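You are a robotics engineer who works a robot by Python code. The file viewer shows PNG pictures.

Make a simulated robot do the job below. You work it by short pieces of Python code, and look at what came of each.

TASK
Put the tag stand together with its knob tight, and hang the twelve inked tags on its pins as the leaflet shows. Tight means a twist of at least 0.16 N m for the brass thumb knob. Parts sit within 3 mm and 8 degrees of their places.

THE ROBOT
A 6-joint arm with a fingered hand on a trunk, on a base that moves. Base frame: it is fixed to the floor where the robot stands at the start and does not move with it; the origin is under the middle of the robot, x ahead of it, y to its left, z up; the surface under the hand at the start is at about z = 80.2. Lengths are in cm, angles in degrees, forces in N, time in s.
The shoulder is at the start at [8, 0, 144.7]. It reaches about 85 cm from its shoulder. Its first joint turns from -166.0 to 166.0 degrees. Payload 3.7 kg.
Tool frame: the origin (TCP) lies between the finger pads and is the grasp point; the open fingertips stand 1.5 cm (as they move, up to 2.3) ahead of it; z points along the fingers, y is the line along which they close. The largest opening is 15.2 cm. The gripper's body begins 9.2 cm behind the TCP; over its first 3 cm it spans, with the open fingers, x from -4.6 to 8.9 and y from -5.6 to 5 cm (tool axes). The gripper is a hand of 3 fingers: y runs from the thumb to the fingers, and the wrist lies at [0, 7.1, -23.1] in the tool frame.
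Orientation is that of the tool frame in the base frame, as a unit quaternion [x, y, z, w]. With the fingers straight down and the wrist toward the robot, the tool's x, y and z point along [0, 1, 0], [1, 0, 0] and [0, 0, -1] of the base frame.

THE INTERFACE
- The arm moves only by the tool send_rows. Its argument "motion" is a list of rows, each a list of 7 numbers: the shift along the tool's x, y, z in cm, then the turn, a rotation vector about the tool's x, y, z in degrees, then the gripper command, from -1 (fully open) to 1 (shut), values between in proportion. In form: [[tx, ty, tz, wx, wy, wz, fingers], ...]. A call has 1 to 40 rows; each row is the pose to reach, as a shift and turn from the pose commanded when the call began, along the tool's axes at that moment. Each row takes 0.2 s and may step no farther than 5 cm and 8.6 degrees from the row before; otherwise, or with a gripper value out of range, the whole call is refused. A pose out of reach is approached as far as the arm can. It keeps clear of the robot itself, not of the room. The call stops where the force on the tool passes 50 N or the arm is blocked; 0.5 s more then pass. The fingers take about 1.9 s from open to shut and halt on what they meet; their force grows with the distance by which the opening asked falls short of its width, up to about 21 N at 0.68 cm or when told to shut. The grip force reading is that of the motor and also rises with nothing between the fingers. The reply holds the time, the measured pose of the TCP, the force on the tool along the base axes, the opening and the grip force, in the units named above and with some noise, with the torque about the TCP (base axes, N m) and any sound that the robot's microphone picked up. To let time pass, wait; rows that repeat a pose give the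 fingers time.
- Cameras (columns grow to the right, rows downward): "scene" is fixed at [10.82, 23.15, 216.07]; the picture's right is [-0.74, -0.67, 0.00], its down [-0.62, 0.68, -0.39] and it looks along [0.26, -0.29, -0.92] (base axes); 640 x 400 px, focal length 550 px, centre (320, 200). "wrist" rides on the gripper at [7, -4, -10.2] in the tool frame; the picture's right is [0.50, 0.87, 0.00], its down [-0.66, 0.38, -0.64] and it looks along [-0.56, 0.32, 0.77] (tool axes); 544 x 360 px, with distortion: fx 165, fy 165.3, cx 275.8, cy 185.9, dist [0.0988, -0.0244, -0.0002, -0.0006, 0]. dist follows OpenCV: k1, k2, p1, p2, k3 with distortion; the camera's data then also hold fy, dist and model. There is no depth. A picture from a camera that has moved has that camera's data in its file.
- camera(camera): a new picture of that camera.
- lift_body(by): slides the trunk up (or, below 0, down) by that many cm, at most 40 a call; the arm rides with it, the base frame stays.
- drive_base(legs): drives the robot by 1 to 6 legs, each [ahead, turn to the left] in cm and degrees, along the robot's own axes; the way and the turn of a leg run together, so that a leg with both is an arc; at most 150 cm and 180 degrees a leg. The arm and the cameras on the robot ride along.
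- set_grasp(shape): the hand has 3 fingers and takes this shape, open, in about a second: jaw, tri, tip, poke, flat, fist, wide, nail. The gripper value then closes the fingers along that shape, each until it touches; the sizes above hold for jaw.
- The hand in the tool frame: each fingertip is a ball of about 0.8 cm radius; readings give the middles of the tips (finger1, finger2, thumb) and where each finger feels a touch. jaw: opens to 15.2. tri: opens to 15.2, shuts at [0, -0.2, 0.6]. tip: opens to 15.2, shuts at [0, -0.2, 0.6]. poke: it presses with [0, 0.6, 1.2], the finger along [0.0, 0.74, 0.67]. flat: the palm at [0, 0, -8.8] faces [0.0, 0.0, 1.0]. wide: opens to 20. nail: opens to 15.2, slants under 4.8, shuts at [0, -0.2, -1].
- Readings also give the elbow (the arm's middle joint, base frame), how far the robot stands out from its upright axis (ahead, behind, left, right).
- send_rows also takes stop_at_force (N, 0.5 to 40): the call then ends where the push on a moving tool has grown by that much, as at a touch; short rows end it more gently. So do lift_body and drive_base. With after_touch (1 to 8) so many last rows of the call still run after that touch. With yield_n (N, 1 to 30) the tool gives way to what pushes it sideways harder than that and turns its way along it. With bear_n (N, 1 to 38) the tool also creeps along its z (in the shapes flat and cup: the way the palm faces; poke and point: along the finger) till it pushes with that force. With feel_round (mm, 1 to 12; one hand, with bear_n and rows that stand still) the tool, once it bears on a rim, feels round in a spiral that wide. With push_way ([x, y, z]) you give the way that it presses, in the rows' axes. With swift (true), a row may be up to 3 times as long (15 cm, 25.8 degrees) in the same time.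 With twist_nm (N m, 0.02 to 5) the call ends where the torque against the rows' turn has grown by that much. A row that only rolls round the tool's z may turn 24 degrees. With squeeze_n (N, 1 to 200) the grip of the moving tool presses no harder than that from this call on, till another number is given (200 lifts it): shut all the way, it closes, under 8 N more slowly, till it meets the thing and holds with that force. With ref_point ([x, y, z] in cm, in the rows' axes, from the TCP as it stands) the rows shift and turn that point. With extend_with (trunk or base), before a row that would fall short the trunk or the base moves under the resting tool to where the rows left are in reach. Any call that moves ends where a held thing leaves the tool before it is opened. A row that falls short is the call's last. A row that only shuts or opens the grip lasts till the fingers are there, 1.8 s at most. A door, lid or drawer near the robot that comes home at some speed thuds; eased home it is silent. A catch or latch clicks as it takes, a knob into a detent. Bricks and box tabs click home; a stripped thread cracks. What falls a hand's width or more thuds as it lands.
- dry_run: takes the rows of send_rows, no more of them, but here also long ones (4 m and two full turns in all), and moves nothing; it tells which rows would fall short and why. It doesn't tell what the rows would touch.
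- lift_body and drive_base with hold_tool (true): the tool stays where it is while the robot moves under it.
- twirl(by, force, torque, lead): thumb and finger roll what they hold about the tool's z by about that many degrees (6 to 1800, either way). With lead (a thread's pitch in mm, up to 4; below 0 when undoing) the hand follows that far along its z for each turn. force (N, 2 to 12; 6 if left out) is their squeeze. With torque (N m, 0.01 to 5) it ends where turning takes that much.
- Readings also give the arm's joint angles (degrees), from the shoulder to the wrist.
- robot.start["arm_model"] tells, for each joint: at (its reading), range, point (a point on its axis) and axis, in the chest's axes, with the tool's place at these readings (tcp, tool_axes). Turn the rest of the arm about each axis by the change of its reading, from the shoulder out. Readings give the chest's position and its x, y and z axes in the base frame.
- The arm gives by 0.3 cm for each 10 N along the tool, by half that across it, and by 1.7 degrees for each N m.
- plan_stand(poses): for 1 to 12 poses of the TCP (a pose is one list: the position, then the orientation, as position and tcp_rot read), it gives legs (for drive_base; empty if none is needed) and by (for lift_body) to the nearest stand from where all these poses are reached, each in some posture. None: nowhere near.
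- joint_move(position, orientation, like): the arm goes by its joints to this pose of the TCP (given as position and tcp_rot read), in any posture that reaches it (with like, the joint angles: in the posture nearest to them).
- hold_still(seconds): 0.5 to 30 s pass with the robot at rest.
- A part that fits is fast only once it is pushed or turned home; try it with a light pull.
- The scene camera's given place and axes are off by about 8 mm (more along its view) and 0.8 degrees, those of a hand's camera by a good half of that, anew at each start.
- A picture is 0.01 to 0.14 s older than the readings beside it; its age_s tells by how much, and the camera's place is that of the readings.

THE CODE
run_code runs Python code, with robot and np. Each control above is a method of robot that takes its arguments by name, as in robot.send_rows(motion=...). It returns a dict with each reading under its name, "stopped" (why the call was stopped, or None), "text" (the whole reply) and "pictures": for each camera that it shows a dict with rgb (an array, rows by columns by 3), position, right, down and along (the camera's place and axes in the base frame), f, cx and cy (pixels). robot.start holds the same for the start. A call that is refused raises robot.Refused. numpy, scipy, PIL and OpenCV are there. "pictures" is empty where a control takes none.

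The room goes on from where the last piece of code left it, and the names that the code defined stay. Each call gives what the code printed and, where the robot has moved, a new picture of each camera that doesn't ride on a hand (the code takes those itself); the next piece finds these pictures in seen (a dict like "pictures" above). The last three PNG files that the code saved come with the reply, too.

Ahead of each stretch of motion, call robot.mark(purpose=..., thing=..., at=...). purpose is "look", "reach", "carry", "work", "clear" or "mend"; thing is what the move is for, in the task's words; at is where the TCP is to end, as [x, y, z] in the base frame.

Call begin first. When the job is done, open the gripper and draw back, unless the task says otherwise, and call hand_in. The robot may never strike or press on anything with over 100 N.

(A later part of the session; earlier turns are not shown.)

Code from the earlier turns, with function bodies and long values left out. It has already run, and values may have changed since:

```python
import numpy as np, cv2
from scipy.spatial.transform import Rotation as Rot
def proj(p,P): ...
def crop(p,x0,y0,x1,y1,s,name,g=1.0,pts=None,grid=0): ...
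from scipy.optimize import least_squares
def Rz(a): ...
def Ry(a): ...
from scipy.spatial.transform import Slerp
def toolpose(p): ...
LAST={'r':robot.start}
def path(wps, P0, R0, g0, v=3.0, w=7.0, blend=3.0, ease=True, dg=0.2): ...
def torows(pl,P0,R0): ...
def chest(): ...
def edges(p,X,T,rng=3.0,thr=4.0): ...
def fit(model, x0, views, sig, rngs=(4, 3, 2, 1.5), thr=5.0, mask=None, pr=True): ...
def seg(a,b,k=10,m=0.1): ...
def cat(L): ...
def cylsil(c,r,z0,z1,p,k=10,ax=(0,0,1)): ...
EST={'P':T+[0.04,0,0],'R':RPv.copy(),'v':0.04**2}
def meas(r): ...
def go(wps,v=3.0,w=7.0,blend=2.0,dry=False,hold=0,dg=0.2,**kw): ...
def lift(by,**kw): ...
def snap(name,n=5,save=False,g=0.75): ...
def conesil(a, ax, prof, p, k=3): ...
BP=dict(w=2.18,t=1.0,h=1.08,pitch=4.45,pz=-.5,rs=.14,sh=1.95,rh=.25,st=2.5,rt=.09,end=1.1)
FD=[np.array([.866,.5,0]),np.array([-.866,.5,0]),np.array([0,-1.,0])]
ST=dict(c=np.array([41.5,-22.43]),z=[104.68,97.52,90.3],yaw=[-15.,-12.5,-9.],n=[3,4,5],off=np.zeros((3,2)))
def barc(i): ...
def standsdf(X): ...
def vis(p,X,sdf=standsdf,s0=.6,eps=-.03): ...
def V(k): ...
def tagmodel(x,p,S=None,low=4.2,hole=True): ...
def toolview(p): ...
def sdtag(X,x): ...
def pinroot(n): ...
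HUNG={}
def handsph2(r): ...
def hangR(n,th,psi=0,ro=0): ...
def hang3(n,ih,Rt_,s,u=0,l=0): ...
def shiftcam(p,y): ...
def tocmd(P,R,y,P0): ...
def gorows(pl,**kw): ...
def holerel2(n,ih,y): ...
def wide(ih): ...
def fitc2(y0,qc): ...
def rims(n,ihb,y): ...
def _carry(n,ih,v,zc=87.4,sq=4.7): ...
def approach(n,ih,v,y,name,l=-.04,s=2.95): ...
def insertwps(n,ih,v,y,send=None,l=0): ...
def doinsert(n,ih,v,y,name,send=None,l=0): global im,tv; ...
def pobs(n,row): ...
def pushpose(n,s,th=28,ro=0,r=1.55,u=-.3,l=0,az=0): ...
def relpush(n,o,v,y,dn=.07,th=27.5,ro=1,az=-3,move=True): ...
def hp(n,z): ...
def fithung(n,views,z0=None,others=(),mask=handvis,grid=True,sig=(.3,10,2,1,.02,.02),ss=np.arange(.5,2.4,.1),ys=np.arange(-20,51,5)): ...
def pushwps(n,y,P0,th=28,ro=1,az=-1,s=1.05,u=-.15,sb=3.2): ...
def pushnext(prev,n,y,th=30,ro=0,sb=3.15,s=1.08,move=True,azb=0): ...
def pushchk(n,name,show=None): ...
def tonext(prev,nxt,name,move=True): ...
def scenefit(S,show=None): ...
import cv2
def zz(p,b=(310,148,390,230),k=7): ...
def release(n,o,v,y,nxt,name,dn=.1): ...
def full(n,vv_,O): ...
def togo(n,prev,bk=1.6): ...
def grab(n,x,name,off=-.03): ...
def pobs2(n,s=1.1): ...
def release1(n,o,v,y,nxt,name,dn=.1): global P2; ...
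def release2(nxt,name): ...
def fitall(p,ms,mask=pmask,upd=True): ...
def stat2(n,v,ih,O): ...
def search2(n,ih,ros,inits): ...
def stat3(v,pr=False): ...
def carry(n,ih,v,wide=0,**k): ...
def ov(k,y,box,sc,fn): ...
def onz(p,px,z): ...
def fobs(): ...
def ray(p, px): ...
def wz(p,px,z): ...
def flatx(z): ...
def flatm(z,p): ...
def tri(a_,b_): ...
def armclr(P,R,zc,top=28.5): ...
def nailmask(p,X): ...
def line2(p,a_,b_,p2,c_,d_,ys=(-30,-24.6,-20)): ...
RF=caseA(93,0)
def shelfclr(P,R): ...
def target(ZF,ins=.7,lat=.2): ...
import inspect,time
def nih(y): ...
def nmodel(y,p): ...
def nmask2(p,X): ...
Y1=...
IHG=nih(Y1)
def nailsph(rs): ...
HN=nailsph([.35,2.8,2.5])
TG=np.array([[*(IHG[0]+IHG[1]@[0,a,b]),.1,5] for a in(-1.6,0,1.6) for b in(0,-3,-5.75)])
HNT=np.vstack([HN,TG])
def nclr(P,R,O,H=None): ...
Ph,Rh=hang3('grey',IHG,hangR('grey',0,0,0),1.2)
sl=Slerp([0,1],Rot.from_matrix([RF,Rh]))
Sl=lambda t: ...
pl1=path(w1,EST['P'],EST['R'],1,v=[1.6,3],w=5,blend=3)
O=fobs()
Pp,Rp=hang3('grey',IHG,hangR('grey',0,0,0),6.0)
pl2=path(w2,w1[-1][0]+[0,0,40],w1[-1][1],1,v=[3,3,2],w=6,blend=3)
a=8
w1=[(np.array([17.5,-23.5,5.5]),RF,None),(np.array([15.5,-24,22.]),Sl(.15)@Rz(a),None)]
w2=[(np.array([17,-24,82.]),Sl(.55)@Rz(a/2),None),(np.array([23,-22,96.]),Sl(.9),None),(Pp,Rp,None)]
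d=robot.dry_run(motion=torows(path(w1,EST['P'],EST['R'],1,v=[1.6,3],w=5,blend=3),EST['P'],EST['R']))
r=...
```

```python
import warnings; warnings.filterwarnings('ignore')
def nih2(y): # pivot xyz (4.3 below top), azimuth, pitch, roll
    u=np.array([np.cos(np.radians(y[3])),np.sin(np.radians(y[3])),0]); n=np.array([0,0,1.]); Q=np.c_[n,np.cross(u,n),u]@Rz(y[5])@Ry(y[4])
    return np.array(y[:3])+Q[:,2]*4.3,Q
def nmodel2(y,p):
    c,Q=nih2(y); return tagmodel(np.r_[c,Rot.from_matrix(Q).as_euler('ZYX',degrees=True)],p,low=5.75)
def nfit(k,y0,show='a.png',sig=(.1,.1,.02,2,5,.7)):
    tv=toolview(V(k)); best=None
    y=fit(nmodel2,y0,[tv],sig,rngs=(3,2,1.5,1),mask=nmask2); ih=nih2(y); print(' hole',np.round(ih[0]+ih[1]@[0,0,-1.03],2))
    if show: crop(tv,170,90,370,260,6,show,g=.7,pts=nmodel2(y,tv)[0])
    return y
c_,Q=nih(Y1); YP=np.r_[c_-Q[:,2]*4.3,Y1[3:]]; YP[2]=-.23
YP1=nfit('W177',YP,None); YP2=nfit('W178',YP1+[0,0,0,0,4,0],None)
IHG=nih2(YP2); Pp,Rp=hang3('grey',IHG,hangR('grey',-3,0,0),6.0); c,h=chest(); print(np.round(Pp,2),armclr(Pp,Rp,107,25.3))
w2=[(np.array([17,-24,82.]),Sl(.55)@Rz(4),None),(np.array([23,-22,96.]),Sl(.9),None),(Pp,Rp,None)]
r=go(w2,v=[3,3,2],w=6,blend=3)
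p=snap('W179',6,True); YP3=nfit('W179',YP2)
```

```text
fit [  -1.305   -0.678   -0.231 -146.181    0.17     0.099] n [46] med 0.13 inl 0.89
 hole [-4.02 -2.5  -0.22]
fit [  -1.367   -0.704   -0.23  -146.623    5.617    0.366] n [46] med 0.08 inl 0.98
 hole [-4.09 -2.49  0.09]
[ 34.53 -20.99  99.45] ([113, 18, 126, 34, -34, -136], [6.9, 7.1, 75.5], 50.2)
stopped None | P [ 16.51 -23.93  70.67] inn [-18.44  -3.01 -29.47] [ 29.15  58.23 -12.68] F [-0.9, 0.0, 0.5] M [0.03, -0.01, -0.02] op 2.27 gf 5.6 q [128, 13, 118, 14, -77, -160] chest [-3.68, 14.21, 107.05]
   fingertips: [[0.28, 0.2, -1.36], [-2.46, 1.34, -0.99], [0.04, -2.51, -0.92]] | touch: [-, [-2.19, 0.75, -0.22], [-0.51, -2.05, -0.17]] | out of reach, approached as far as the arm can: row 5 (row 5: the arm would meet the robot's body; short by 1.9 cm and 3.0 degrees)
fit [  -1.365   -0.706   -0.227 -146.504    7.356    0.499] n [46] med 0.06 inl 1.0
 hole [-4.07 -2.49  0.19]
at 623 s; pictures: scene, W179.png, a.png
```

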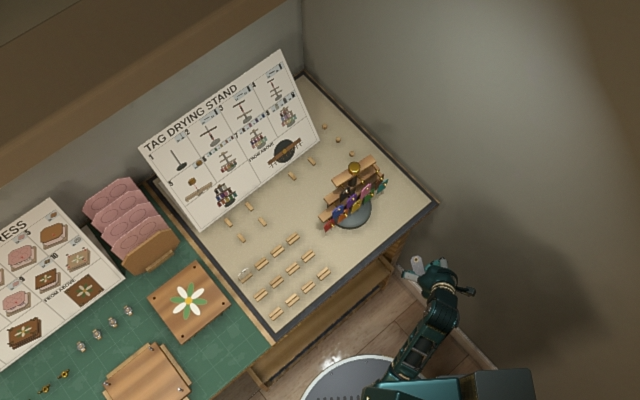

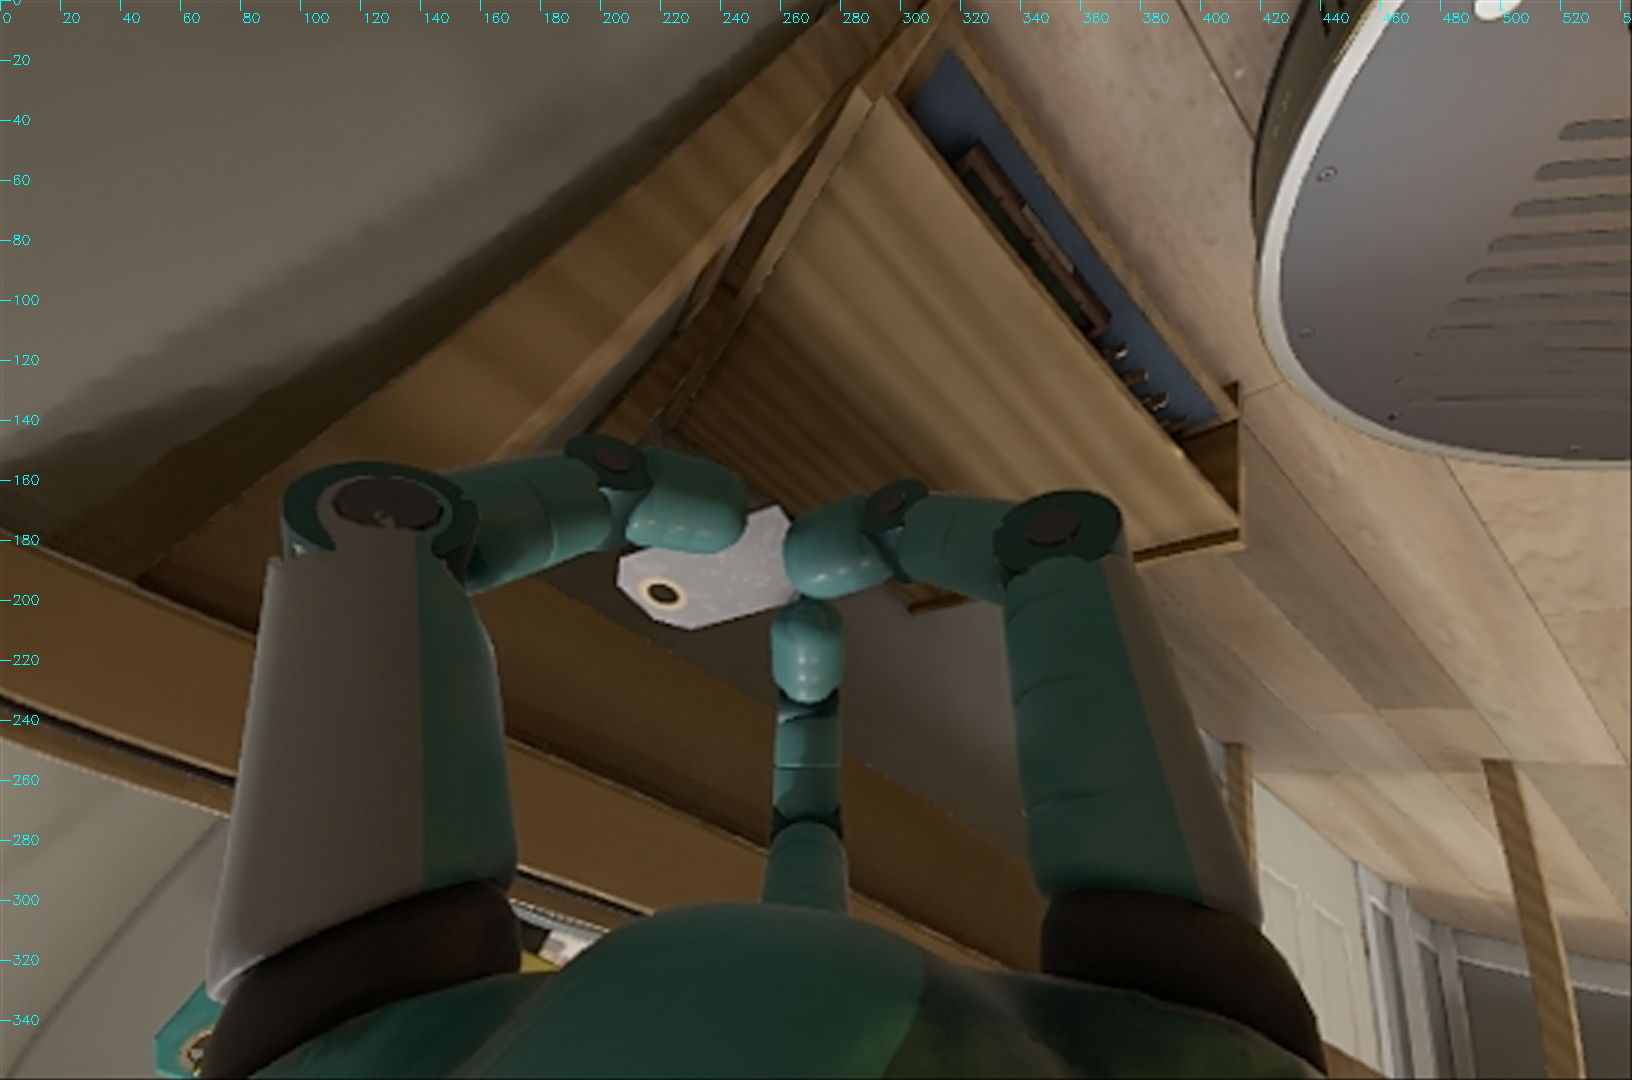

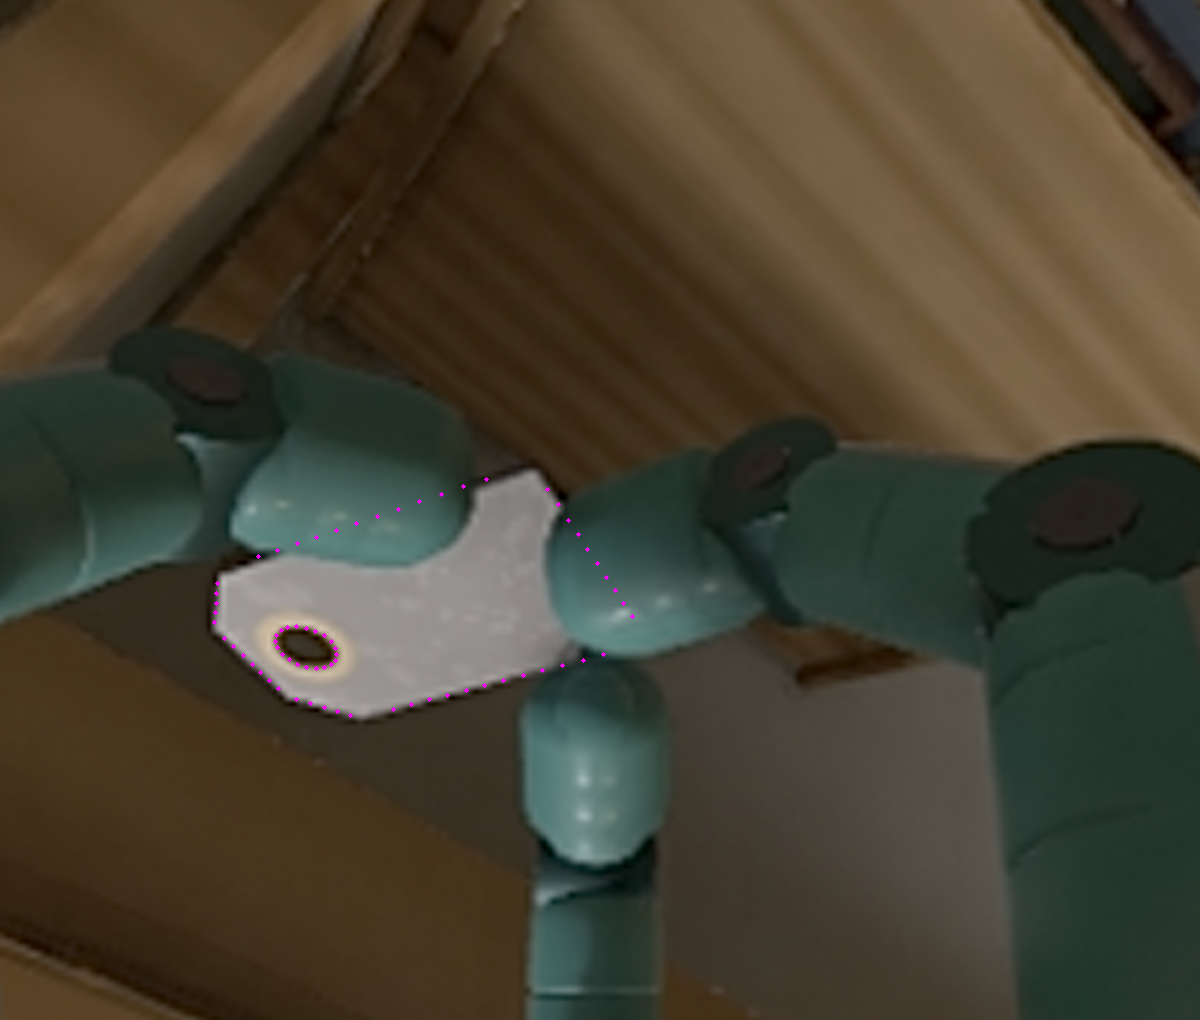

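```python
print(LAST['r']['text']); Pm,Rm,Pa,Pb=meas(LAST['r']); print(Pm,Pa,Pb); EST['P'],EST['R'],EST['v']=Pm.copy(),Rm.copy(),.06**2
IHG=nih2(YP3+[0,0,0,0,2,0]); Pp,Rp=hang3('grey',IHG,hangR('grey',0,0,0),6.0); R0=EST['R'].copy(); sl=Slerp([0,1],Rot.from_matrix([R0,Rp])); Sl=lambda t:sl(t).as_matrix()
w2=[(np.array([19.3,-22,76.]),Rz(-8)@Sl(.1),None),(np.array([21.,-21.5,86.]),Rz(-16)@Sl(.3),None),(np.array([26.5,-21,95.]),Rz(-10)@Sl(.7),None),(Pp,Rp,None)]
pl2=path(w2,EST['P'],EST['R'],1,v=[3,3,3,2],w=6,blend=3)
for P,R,g in pl2: print(np.round(P,1),armclr(P,R,107.05,25.3),nclr(P,R,O)[:2])
print(robot.dry_run(motion=torows(pl2,EST['P'],EST['R']))['text'])
```

```text
time_s: 622.9
position: [16.08, -23.92, 70.0]
tcp_rot: [-0.007, 0.97, -0.088, 0.228]
contact_force: [-0.9, 0.0, 0.5]
moment: [0.03, -0.01, -0.02]
opening: 2.27
grasp_force: 5.6
shape: nail
fingertips: [[0.28, 0.2, -1.36], [-2.46, 1.34, -0.99], [0.04, -2.51, -0.92]]
touch: [-, [-2.19, 0.75, -0.22], [-0.51, -2.05, -0.17]]
joint angles: [128.1, 13.1, 0.0, 117.9, 13.9, -76.8, -160.3]
elbow: [3.35, 8.75, 74.56]
out of reach, approached as far as the arm can: row 5 (row 5: the arm would meet the robot's body; short by 1.9 cm and 3.0 degrees)
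joints allow a turn about the tool's z of: [70.0, 0.0]
trunk travel left (down, up): [-43.0, 41.0]
robot x, y, heading: [-3.39, 14.27, 45.0]
stands out: [26.8, 26.8, 30.4, 45.0]
chest position: [-3.68, 14.21, 107.05]
chest axes: [[0.7095, 0.7047, 0.0], [-0.7047, 0.7095, 0.0002], [0.0002, -0.0001, 1.0]]
[ 16.08288088 -23.99963281  69.97901278] [ 16.08576175 -24.07926562  69.95802555] [ 16.08 -23.92  70.  ]
[ 16.3 -23.8  70.5] ([127, 13, 119, 13, -77, -159], [3.4, 8.9, 74.6], 49.3) [('table', (4.61, 5)), ('wall', (10.87, 2))]
[ 17.  -23.4  71.7] ([126, 13, 121, 12, -78, -156], [3.6, 9.1, 74.5], 49.2) [('table', (4.11, 5)), ('wall', (11.46, 2))]
[ 18.  -22.8  73.7] ([124, 12, 126, 9, -79, -152], [3.9, 9.2, 74.5], 49.2) [('table', (3.37, 5)), ('wall', (12.36, 2))]
[ 19.  -22.3  76.3] ([123, 13, 130, 7, -81, -147], [4.3, 9.2, 74.5], 49.2) [('table', (2.66, 5)), ('foot', (11.97, 5))]
[ 19.8 -21.9  79.1] ([121, 13, 134, 5, -83, -142], [4.6, 8.9, 74.7], 49.4) [('table', (2.92, 5)), ('foot', (11.39, 5))]
[ 20.3 -21.7  81.9] ([120, 14, 138, 3, -84, -139], [4.9, 8.3, 74.9], 49.6) [('table', (4.29, 1)), ('foot', (11.54, 1))]
[ 20.9 -21.6  84.5] ([120, 15, 141, 3, -84, -136], [5.1, 7.8, 75.1], 49.8) [('table', (5.94, 1)), ('foot', (11.86, 1))]
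[ 21.7 -21.5  86.8] ([120, 16, 143, 4, -82, -133], [5.2, 7.7, 75.1], 49.8) [('table', (7.21, 5)), ('foot', (12.45, 1))]
[ 22.7 -21.3  88.7] ([120, 15, 144, 6, -78, -131], [5.1, 7.9, 75.0], 49.7) [('table', (8.18, 0)), ('brown', (12.24, 5))]
[ 23.7 -21.3  90.5] ([120, 14, 144, 9, -72, -130], [4.9, 8.4, 74.8], 49.5) [('table', (8.6, 0)), ('pins', (11.34, 5))]
[ 24.8 -21.2  92.2] ([121, 13, 143, 12, -66, -129], [4.8, 8.9, 74.7], 49.4) [('table', (9.32, 0)), ('pins', (10.8, 5))]
[ 26.  -21.1  93.8] ([120, 13, 142, 15, -60, -128], [4.7, 9.2, 74.5], 49.2) [('table', (9.97, 0)), ('pins', (10.45, 1))]
[ 27.3 -21.   95.2] ([119, 12, 140, 17, -53, -128], [4.8, 9.5, 74.5], 49.2) [('pins', (9.6, 1)), ('table', (10.05, 0))]
[ 28.9 -21.   96.3] ([118, 12, 137, 20, -46, -128], [5.1, 9.6, 74.5], 49.2) [('pins', (8.45, 5)), ('purple', (9.1, 1))]
[ 30.6 -21.   97.2] ([116, 13, 133, 23, -39, -129], [5.4, 9.5, 74.5], 49.2) [('pins', (7.11, 5)), ('purple', (7.78, 1))]
[ 32.3 -21.   98.1] ([115, 13, 129, 28, -32, -131], [5.9, 9.3, 74.7], 49.4) [('pins', (5.76, 5)), ('pink', (6.35, 5))]
[ 33.7 -21.1  98.9] ([113, 14, 125, 33, -27, -135], [6.3, 8.9, 74.8], 49.5) [('pins', (4.71, 5)), ('purple', (5.21, 5))]
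[ 34.5 -21.1  99.3] ([112, 15, 123, 37, -24, -138], [6.6, 8.6, 75.0], 49.7) [('pins', (4.19, 5)), ('pink', (4.48, 0))]
[ 34.9 -21.1  99.5] ([112, 15, 122, 39, -23, -140], [6.8, 8.5, 75.0], 49.7) [('pins', (4.02, 5)), ('pink', (4.14, 0))]
every row is in reach
fingertips at the last pose, as now bent (base frame): [[33.5, -20.8, 99.0], [34.1, -18.4, 100.7], [33.2, -22.8, 100.8]]
at 623 s; pictures: scene
```

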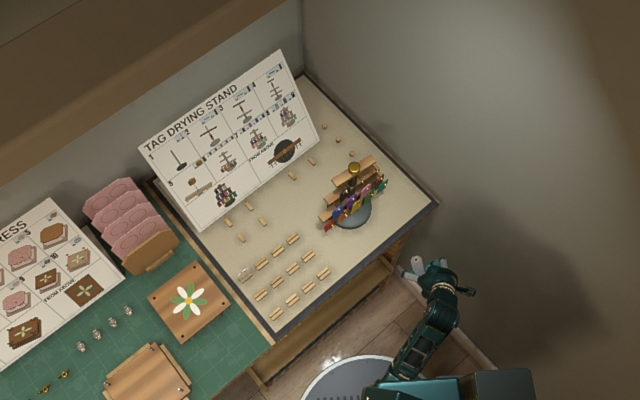

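```python
w2=[(np.array([18.7,-22.3,76.]),Rz(-8)@Sl(.1),None),(np.array([20.8,-21.7,86.]),Rz(-17)@Sl(.3),None),(np.array([26.5,-21,95.]),Rz(-10)@Sl(.7),None),(Pp,Rp,None)]
pl2=path(w2,EST['P'],EST['R'],1,v=[3,3,3,2],w=6,blend=3); t=robot.dry_run(motion=torows(pl2,EST['P'],EST['R']))['text']; print(t)
if t.startswith('every'):
    r=gorows(pl2)
    p=snap('W180',6,True); YP4=nfit('W180',YP3+[0,0,0,0,1,0])
```

```text
every row is in reach
fingertips at the last pose, as now bent (base frame): [[33.5, -20.8, 99.0], [34.1, -18.4, 100.7], [33.2, -22.8, 100.8]]
stopped None | P [ 34.77 -21.21  99.59] inn [-0.09 -0.15  0.1 ] [ 0.34 -0.22  0.29] F [0.2, 0.4, -0.1] M [0.0, -0.04, -0.02] op 2.21 gf 4.6 q [112, 16, 122, 39, -24, -139] chest [-3.69, 14.21, 107.05]
   fingertips: [[0.28, 0.2, -1.36], [-2.46, 1.34, -0.99], [0.04, -2.51, -0.92]] | touch: [-, [-2.18, 0.7, -0.24], [-0.46, -1.97, -0.17]]
fit [  -1.359   -0.743   -0.224 -147.166    7.799    0.366] n [45] med 0.08 inl 1.0
 hole [-4.08 -2.5   0.22]
at 627 s; pictures: scene, W180.png, a.png
```

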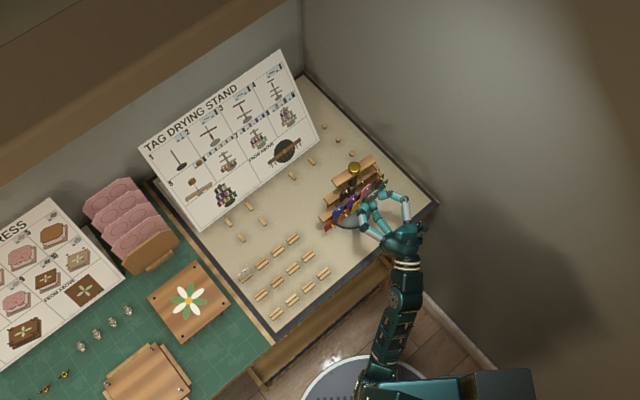

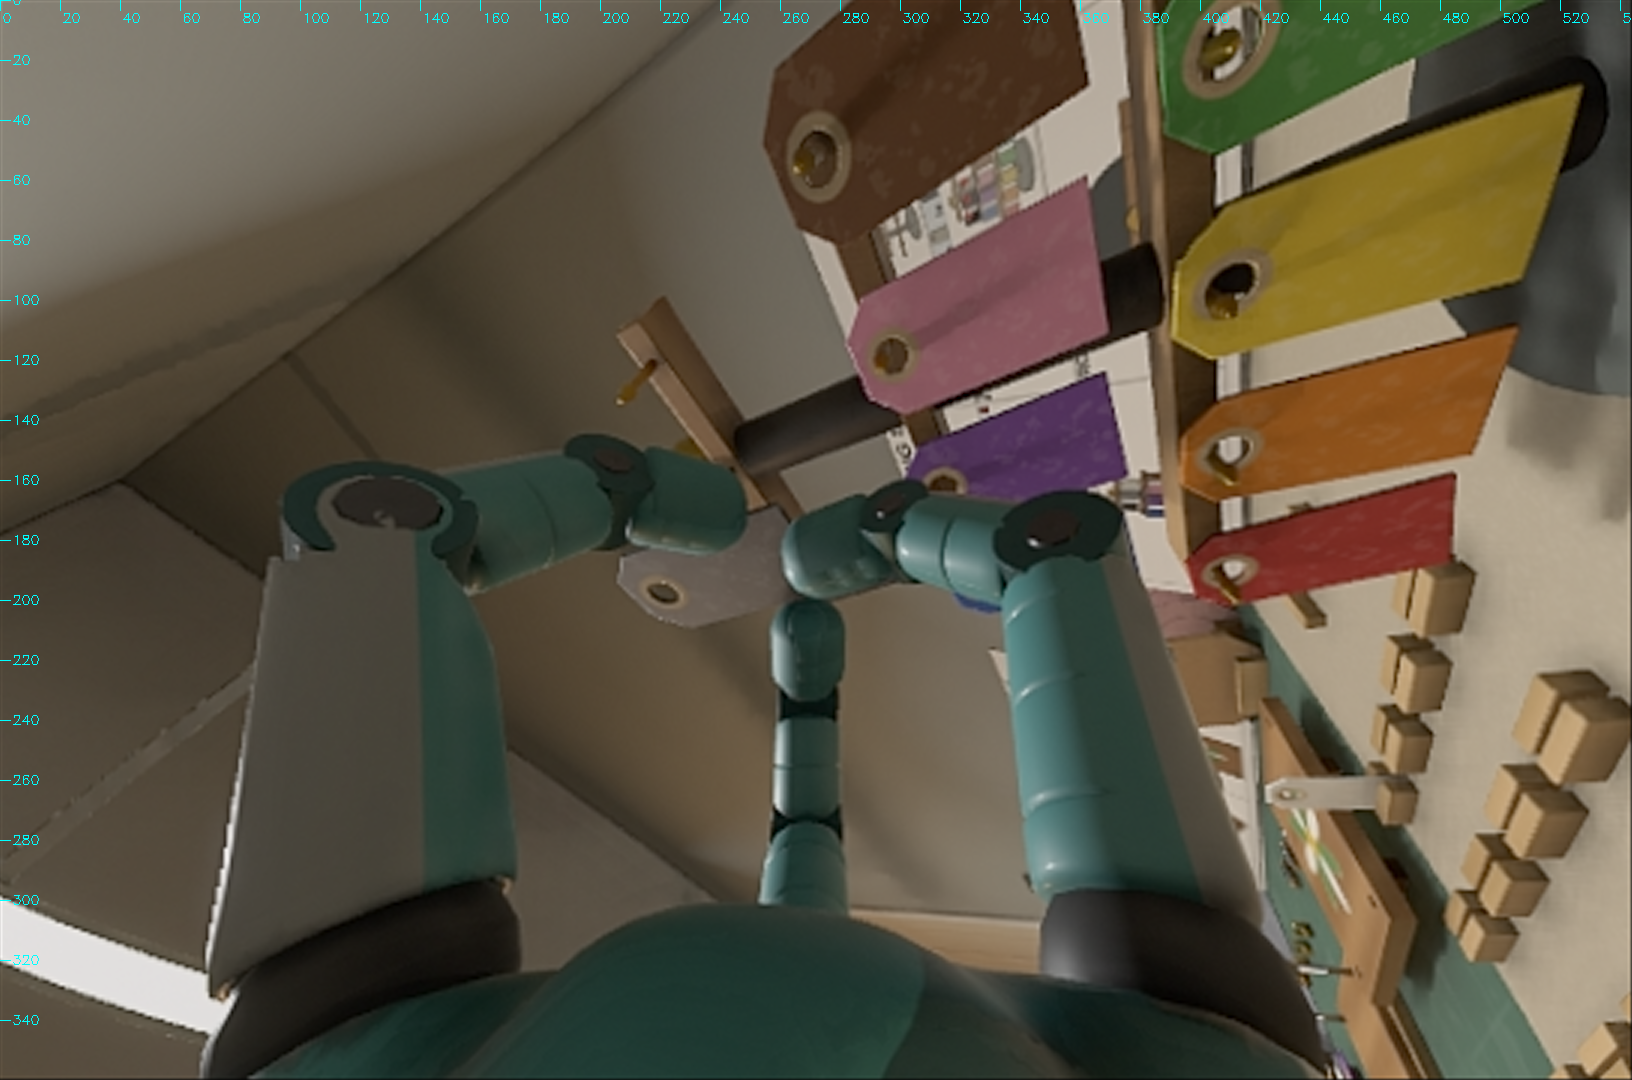

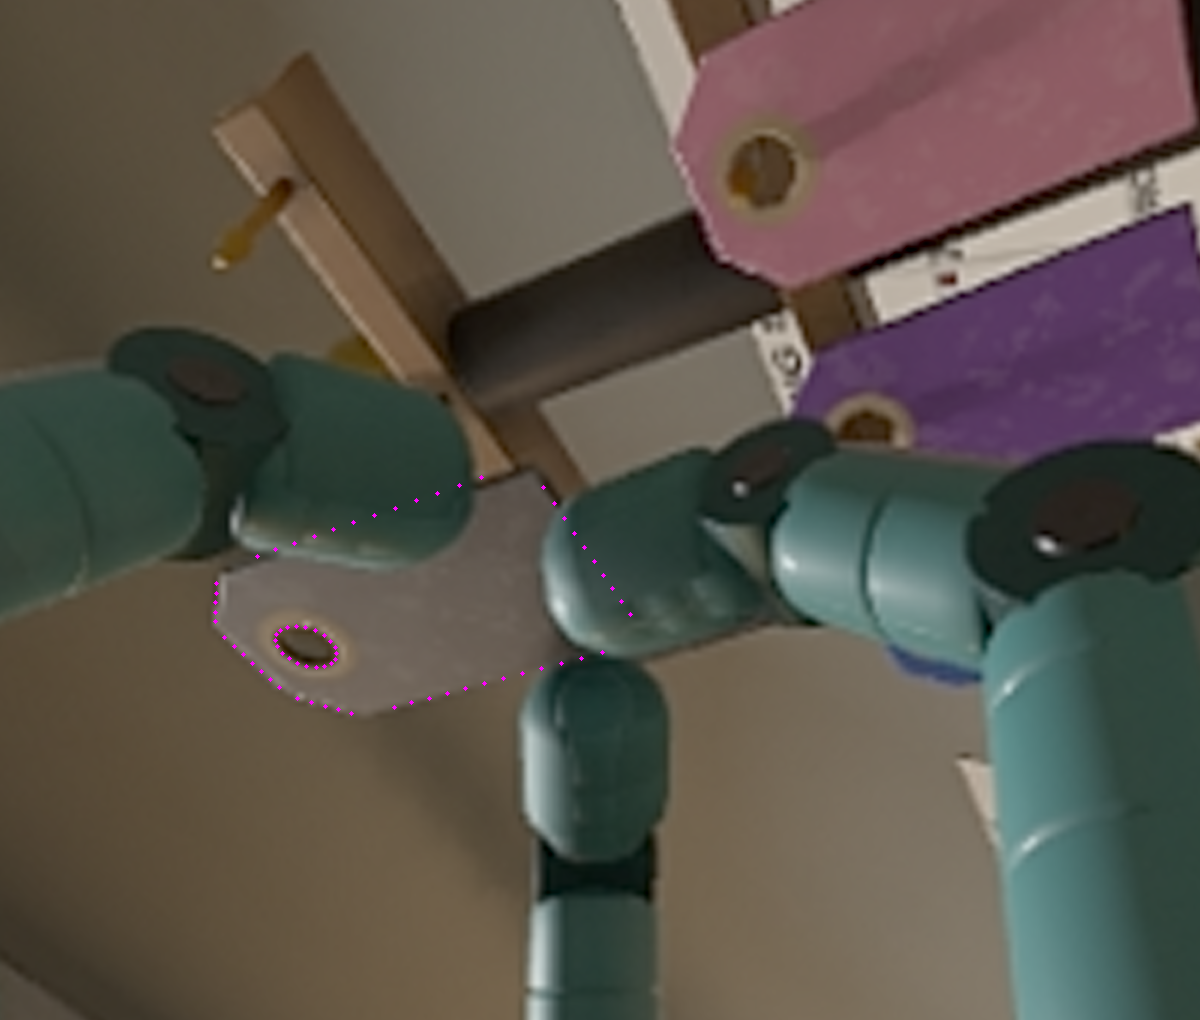

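```python
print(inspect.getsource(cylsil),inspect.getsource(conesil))
MN=np.zeros((360*3,544*3),np.uint8)
for poly in([(190,1080),(205,980),(262,560),(275,480),(330,450),(440,458),(560,440),(590,425),(690,440),(745,470),(755,530),(715,562),(620,560),(480,605),(505,670),(528,890),(530,965),(620,915),(750,895),(765,620),(790,595),(775,545),(810,490),(880,475),(930,485),(1060,480),(1135,505),(1135,560),(1275,920),(1340,1080)],):
    cv2.fillPoly(MN,[np.array(poly,np.int32)],1)
cv2.fillPoly(MN,[np.array([(852,900),(852,620),(900,592),(992,585),(1020,880),(1030,965),(950,925)],np.int32)],0)
def nmask3(p,X):
    q=(proj(p,X)*3); ok=(q[:,0]>0)&(q[:,0]<1631)&(q[:,1]>0)&(q[:,1]<1079); i=np.clip(q.astype(int),0,[1631,1079]); return ok&(MN[i[:,1],i[:,0]]==0)
def armm(i,p):
    c=barc(i); R=Rz(ST['yaw'][i]); n=ST['n'][i]; L_=(n-1)*2.193+1.22; W=1.09; f=lambda a,y,z:c+R@np.array([a,y,z]); o=[]
    o+=[seg(f(-W,-L_,0),f(-W,L_,0),30,.03),seg(f(-W,-L_,-1),f(-W,L_,-1),30,.03),seg(f(W,-L_,-1),f(W,L_,-1),30,.03),seg(f(-W,-L_,0),f(W,-L_,0),8,.12),seg(f(W,-L_,0),f(W,-L_,-1),4,.2),seg(f(-W,-L_,0),f(-W,-L_,-1),4,.2)]
    for y in(np.arange(n)-(n-1)/2)*BP['pitch']:
        a=f(-W,y,BP['pz']); m,w_=conesil(a,-R[:,0],[((.4,BP['rs']),(1.6,BP['rs'])),((BP['sh'],BP['rh']),(BP['st'],BP['rt']))],p,4); o+=[m,seg(a-R[:,0]*BP['st']-w_*.04,a-R[:,0]*BP['st']+w_*.04,2)]
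    return cat(o)
def postm(p):
    m,_=conesil(np.r_[ST['c'],0],np.array([0,0,1.]),[((98.2,1.03),(103.2,1.03)),((90.8,1.03),(96.2,1.03))],p,8); return m
def noff(k,ih,y0=np.zeros(6),show='b.png',box=(170,60,370,230),sc=7,arms=(0,1),sig=np.array([.3,.3,.3,.2,.2,.2]),rngs=(4,3,2,1.5,1,1)):
    p0=V(k); P,R=toolpose(p0['raw']); xg=np.r_[P+R@ih[0],Rot.from_matrix(R@ih[1]).as_euler('ZYX',degrees=True)]
    X,T=cat([armm(i,p0) for i in arms]+[postm(p0)]); y=y0.copy()
    sdf=lambda Y:np.minimum.reduce([standsdf(Y)]+[sdtag(Y,t)-.25 for t in HUNG.values()])
    v0=vis(p0,X,sdf)
    for rg in rngs:
        p=shiftcam(p0,y); e,n_,ok=edges(p,X,T,rg,3); ok&=v0&nmask3(p,X)&vis(p,X,lambda Y:sdtag(Y-y[:3],xg)-.15,s0=0)
        def f(y): r=((proj(shiftcam(p0,y),X)-e)*n_).sum(1)[ok]/.3; return np.r_[np.sign(r)*np.sqrt(np.log1p(r*r))*.6,y/sig]
        s=least_squares(f,y,x_scale=sig); y=s.x
    r_=((proj(shiftcam(p0,y),X)-e)*n_).sum(1)[ok]; print(k,'true-EST',np.round(y,2),'n',ok.sum(),'med',np.round(np.median(np.abs(r_)),2),'sd',np.round(np.sqrt(np.diag(np.linalg.inv(s.jac.T@s.jac)))[:3],2))
    if show: crop(shiftcam(p0,y),*box,sc,show,g=.7,pts=np.vstack([X[ok],pinroot('grey')[0]-pinroot('grey')[1][:,0]*2.5]))
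    return y
IHG=nih2(YP4); yo=noff('W180',IHG); yo1=noff('W180',IHG,arms=(0,),show=None); holerel2('grey',IHG,yo)
```

```text
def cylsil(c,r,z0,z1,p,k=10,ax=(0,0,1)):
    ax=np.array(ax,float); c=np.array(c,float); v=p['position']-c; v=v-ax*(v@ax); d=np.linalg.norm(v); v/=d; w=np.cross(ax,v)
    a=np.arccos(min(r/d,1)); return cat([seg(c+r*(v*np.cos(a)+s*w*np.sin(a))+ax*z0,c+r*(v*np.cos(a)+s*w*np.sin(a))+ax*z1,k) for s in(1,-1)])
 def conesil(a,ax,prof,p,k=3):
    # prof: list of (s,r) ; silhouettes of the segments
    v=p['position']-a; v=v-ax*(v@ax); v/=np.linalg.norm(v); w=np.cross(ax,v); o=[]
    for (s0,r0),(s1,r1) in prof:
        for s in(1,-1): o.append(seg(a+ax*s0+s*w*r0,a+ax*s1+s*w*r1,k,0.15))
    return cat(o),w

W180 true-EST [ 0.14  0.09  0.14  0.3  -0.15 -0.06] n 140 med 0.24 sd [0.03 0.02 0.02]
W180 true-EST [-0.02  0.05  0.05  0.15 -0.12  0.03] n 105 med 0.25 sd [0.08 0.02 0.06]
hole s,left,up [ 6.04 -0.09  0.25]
at 627 s; pictures: b.png
```

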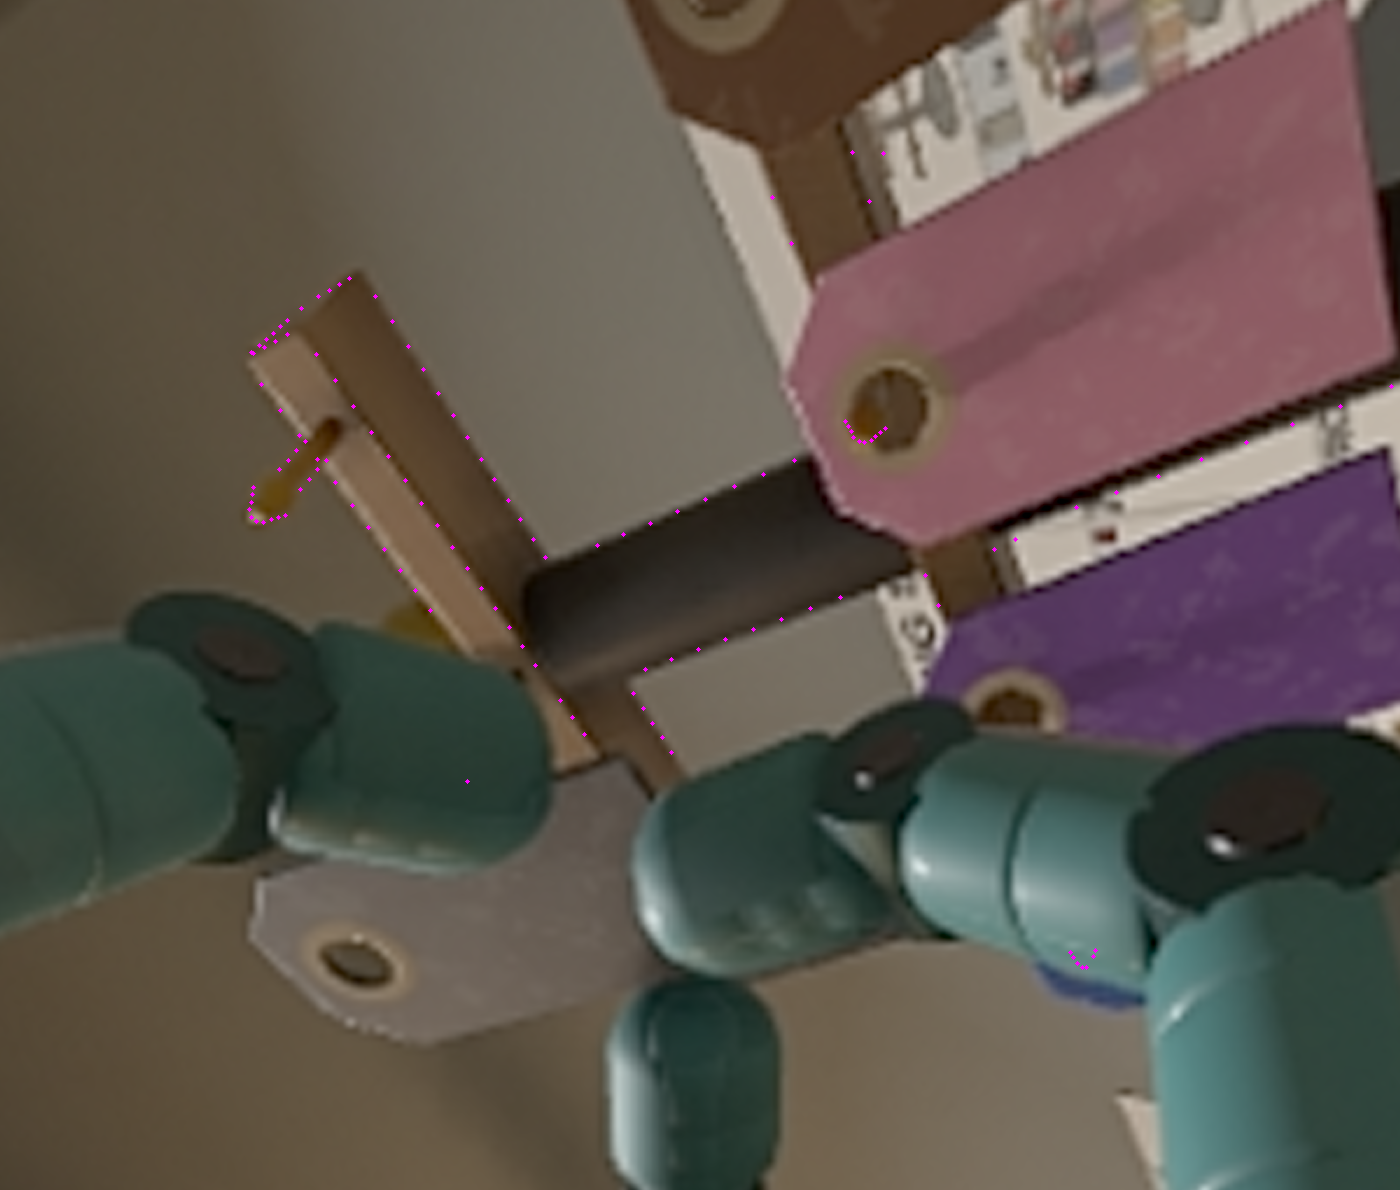

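```python
cv2.fillPoly(MN,[np.array([(850,570),(1000,570),(1000,616),(850,616)],np.int32)],1)
yo=noff('W180',IHG,show=None); yo=(yo+yo1)/2; holerel2('grey',IHG,yo)
Rg=hangR('grey',0,0,0); P0=EST['P'].copy()
wps=[(*tocmd(*hang3('grey',IHG,Rg,s_,0,0),yo,P0),None) for s_ in(3.8,2.8)]
r=go(wps,v=[.9,.5],w=3,blend=1,stop_at_force=2.5)
p=snap('W181',6,True); YP5=nfit('W181',YP4,None); IHG=nih2(YP5); yo=noff('W181',IHG,yo,box=(160,100,320,230),sc=9); holerel2('grey',IHG,yo); yo1=noff('W181',IHG,yo,arms=(0,),show=None); holerel2('grey',IHG,yo1)
```

```text
W180 true-EST [ 0.12  0.09  0.13  0.25 -0.11 -0.05] n 133 med 0.22 sd [0.04 0.02 0.02]
hole s,left,up [ 6.13 -0.12  0.2 ]
stopped None | P [ 37.87 -21.75  99.39] inn [-0.06  0.1   0.04] [-0.15 -0.29  0.14] F [-0.1, 0.9, -0.1] M [-0.01, 0.01, 0.01] op 2.21 gf 4.4 q [108, 18, 119, 32, -22, -135] chest [-3.69, 14.21, 107.05]
   fingertips: [[0.28, 0.2, -1.36], [-2.46, 1.34, -0.99], [0.04, -2.51, -0.92]] | touch: [-, [-2.13, 0.71, -0.27], [-0.48, -2.04, -0.18]]
fit [  -1.366   -0.742   -0.221 -147.243    7.992    0.28 ] n [46] med 0.06 inl 1.0
 hole [-4.09 -2.49  0.23]
W181 true-EST [-0.01  0.07  0.11  0.37  0.03  0.09] n 92 med 0.21 sd [0.03 0.01 0.01]
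hole s,left,up [2.89 0.02 0.05]
W181 true-EST [-0.09  0.05  0.02  0.16 -0.04  0.08] n 57 med 0.22 sd [0.05 0.02 0.04]
hole s,left,up [ 2.97  0.   -0.04]
at 629 s; pictures: scene, W181.png, b.png
```

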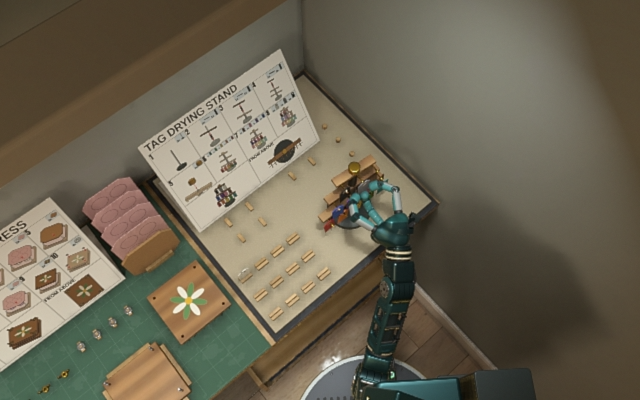

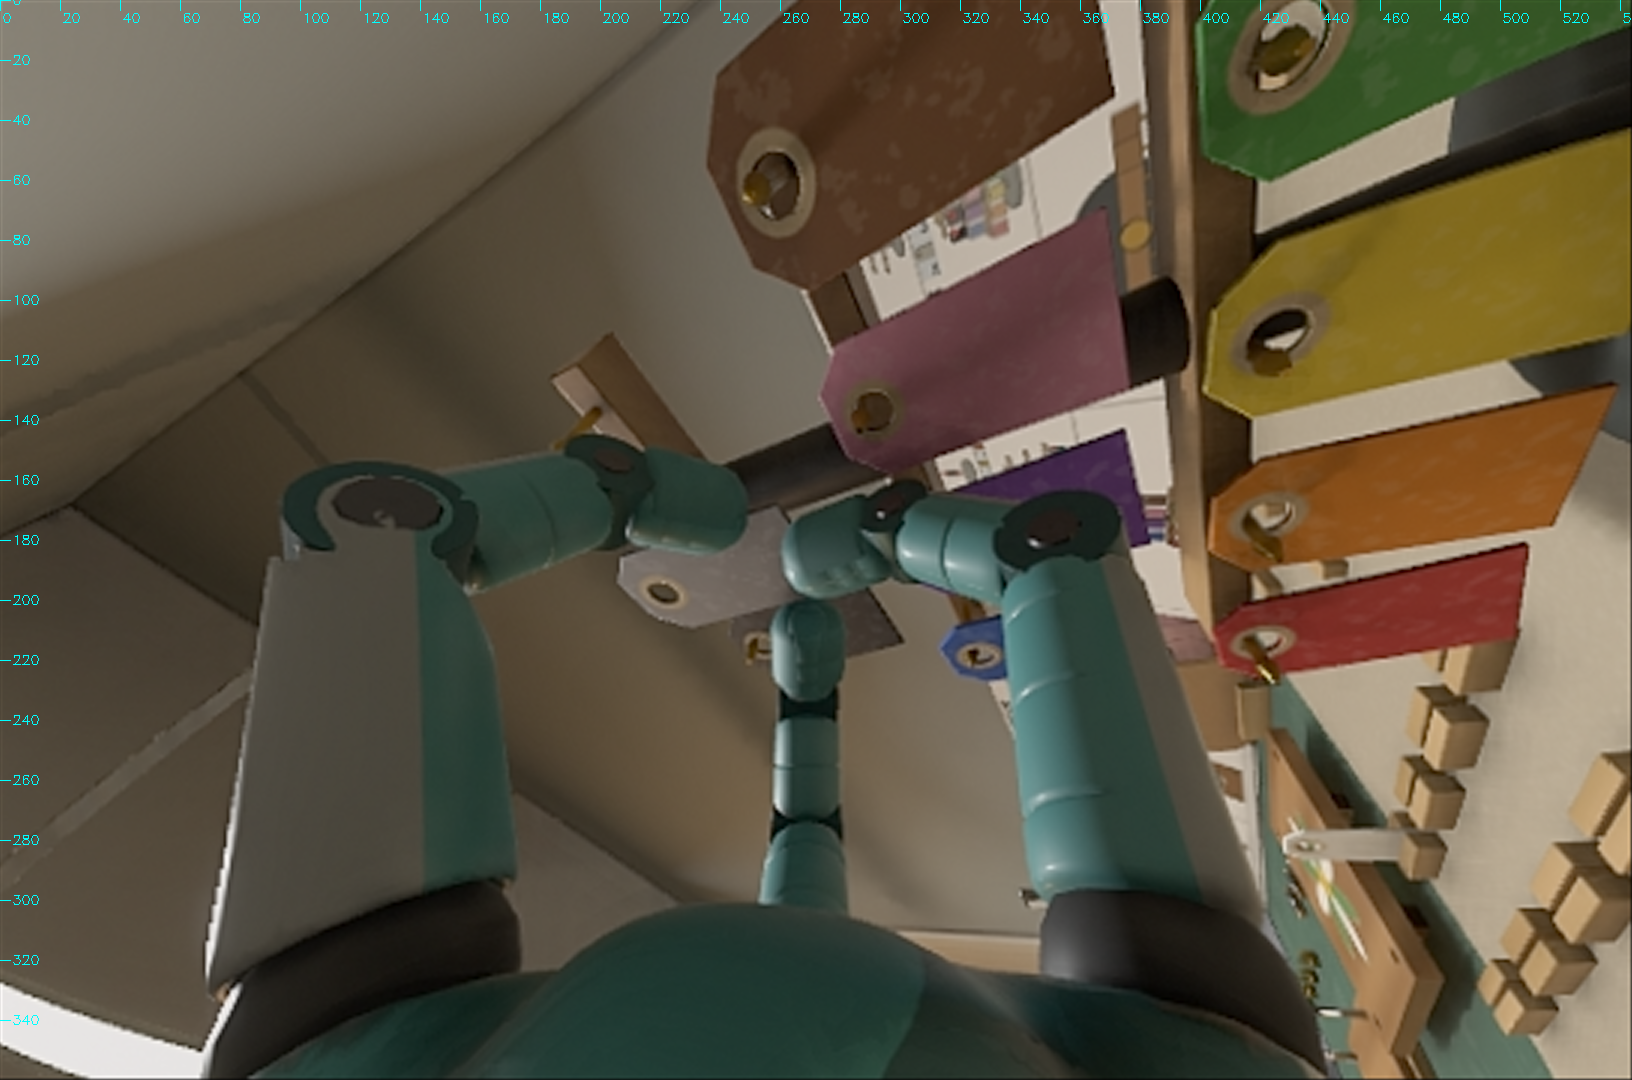

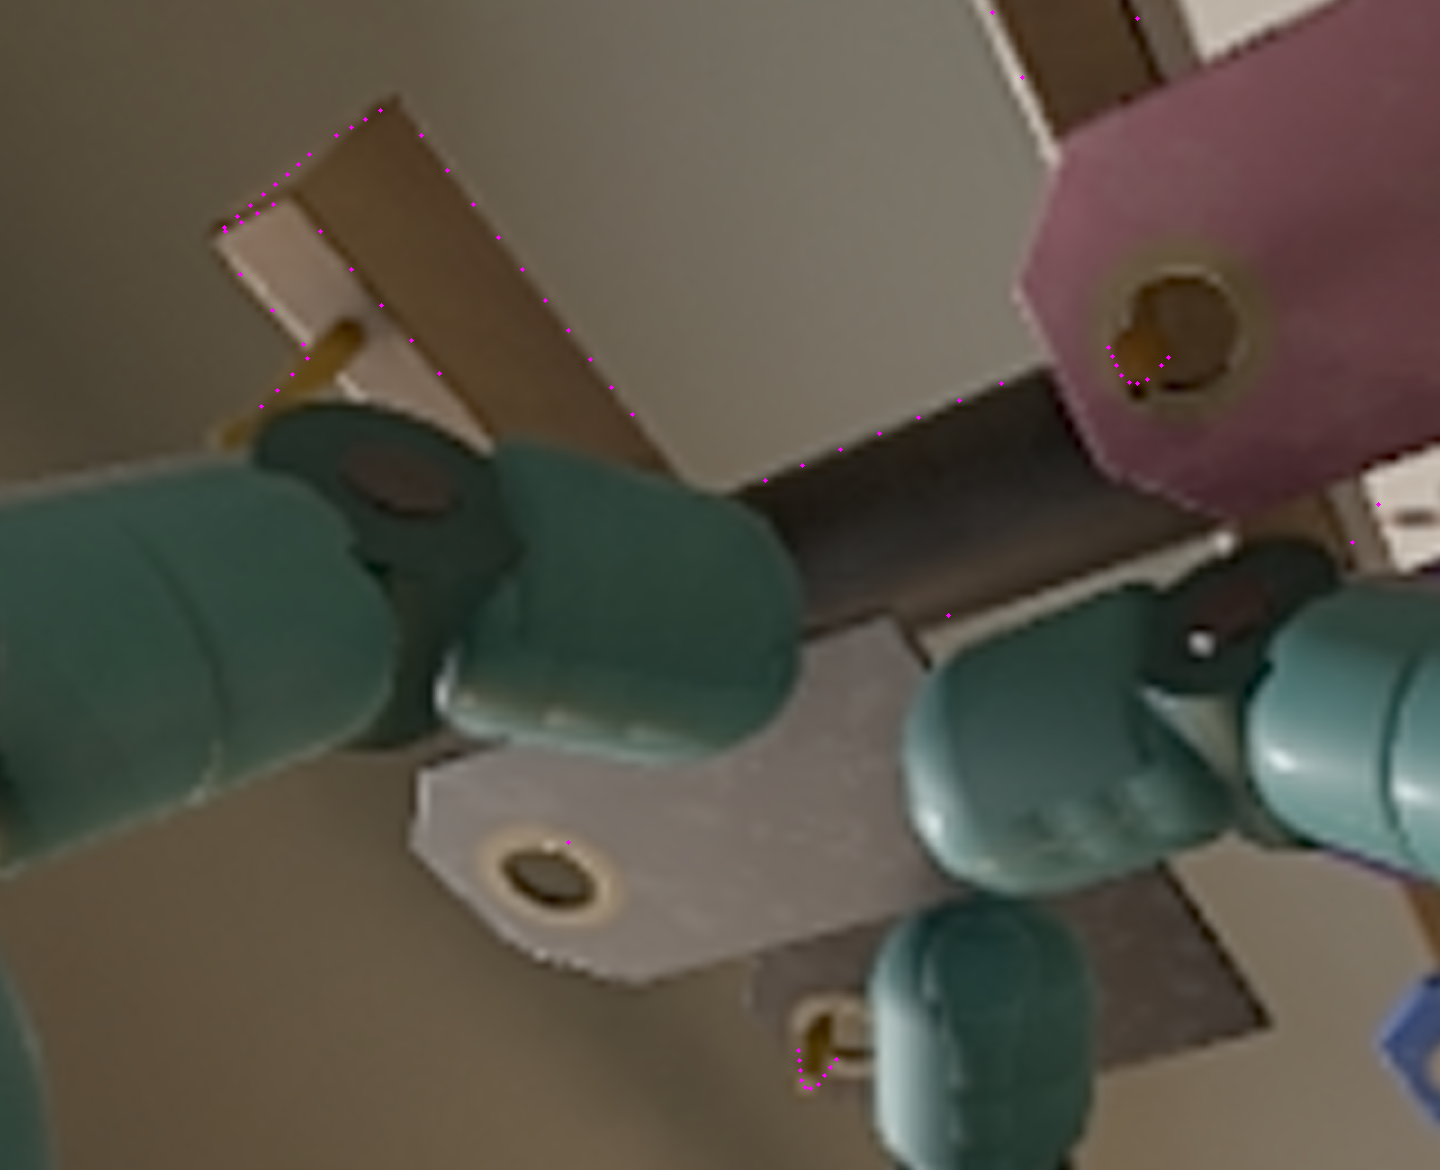

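```python
yo=(yo+yo1)/2; P0=EST['P'].copy(); robot.mark(purpose='carry',thing='grey tag',at=[39.4,-22.1,99.4])
r=go([(*tocmd(*hang3('grey',IHG,Rg,2.05,0,0),yo,P0),None)],v=.25,w=3,blend=1,stop_at_force=2.5)
p=snap('W182',6); YP6=nfit('W182',YP5,None); IHG=nih2(YP6); yo=noff('W182',IHG,yo,box=(160,100,320,230),sc=9); holerel2('grey',IHG,yo)
crop(p,205,182,240,212,30,'c.png',g=.7)
```

```text
stopped None | P [ 38.75 -21.96  99.4 ] inn [ 0.02 -0.    0.01] [-0.18  0.07  0.09] F [0.7, 0.3, -0.2] M [0.0, 0.0, 0.01] op 2.21 gf 4.7 q [107, 19, 118, 30, -22, -134] chest [-3.69, 14.21, 107.05]
   fingertips: [[0.28, 0.2, -1.36], [-2.46, 1.34, -0.99], [0.04, -2.51, -0.92]] | touch: [-, [-2.13, 0.72, -0.12], [-0.46, -2.0, -0.19]]
fit [  -1.368   -0.734   -0.219 -147.144    7.89     0.152] n [46] med 0.09 inl 0.98
 hole [-4.09 -2.49  0.23]
W182 true-EST [ 0.05 -0.01  0.08  0.28  0.09  0.15] n 89 med 0.4 sd [0.03 0.01 0.01]
hole s,left,up [ 1.93 -0.04  0.01]
at 631 s; pictures: scene, b.png, c.png
```

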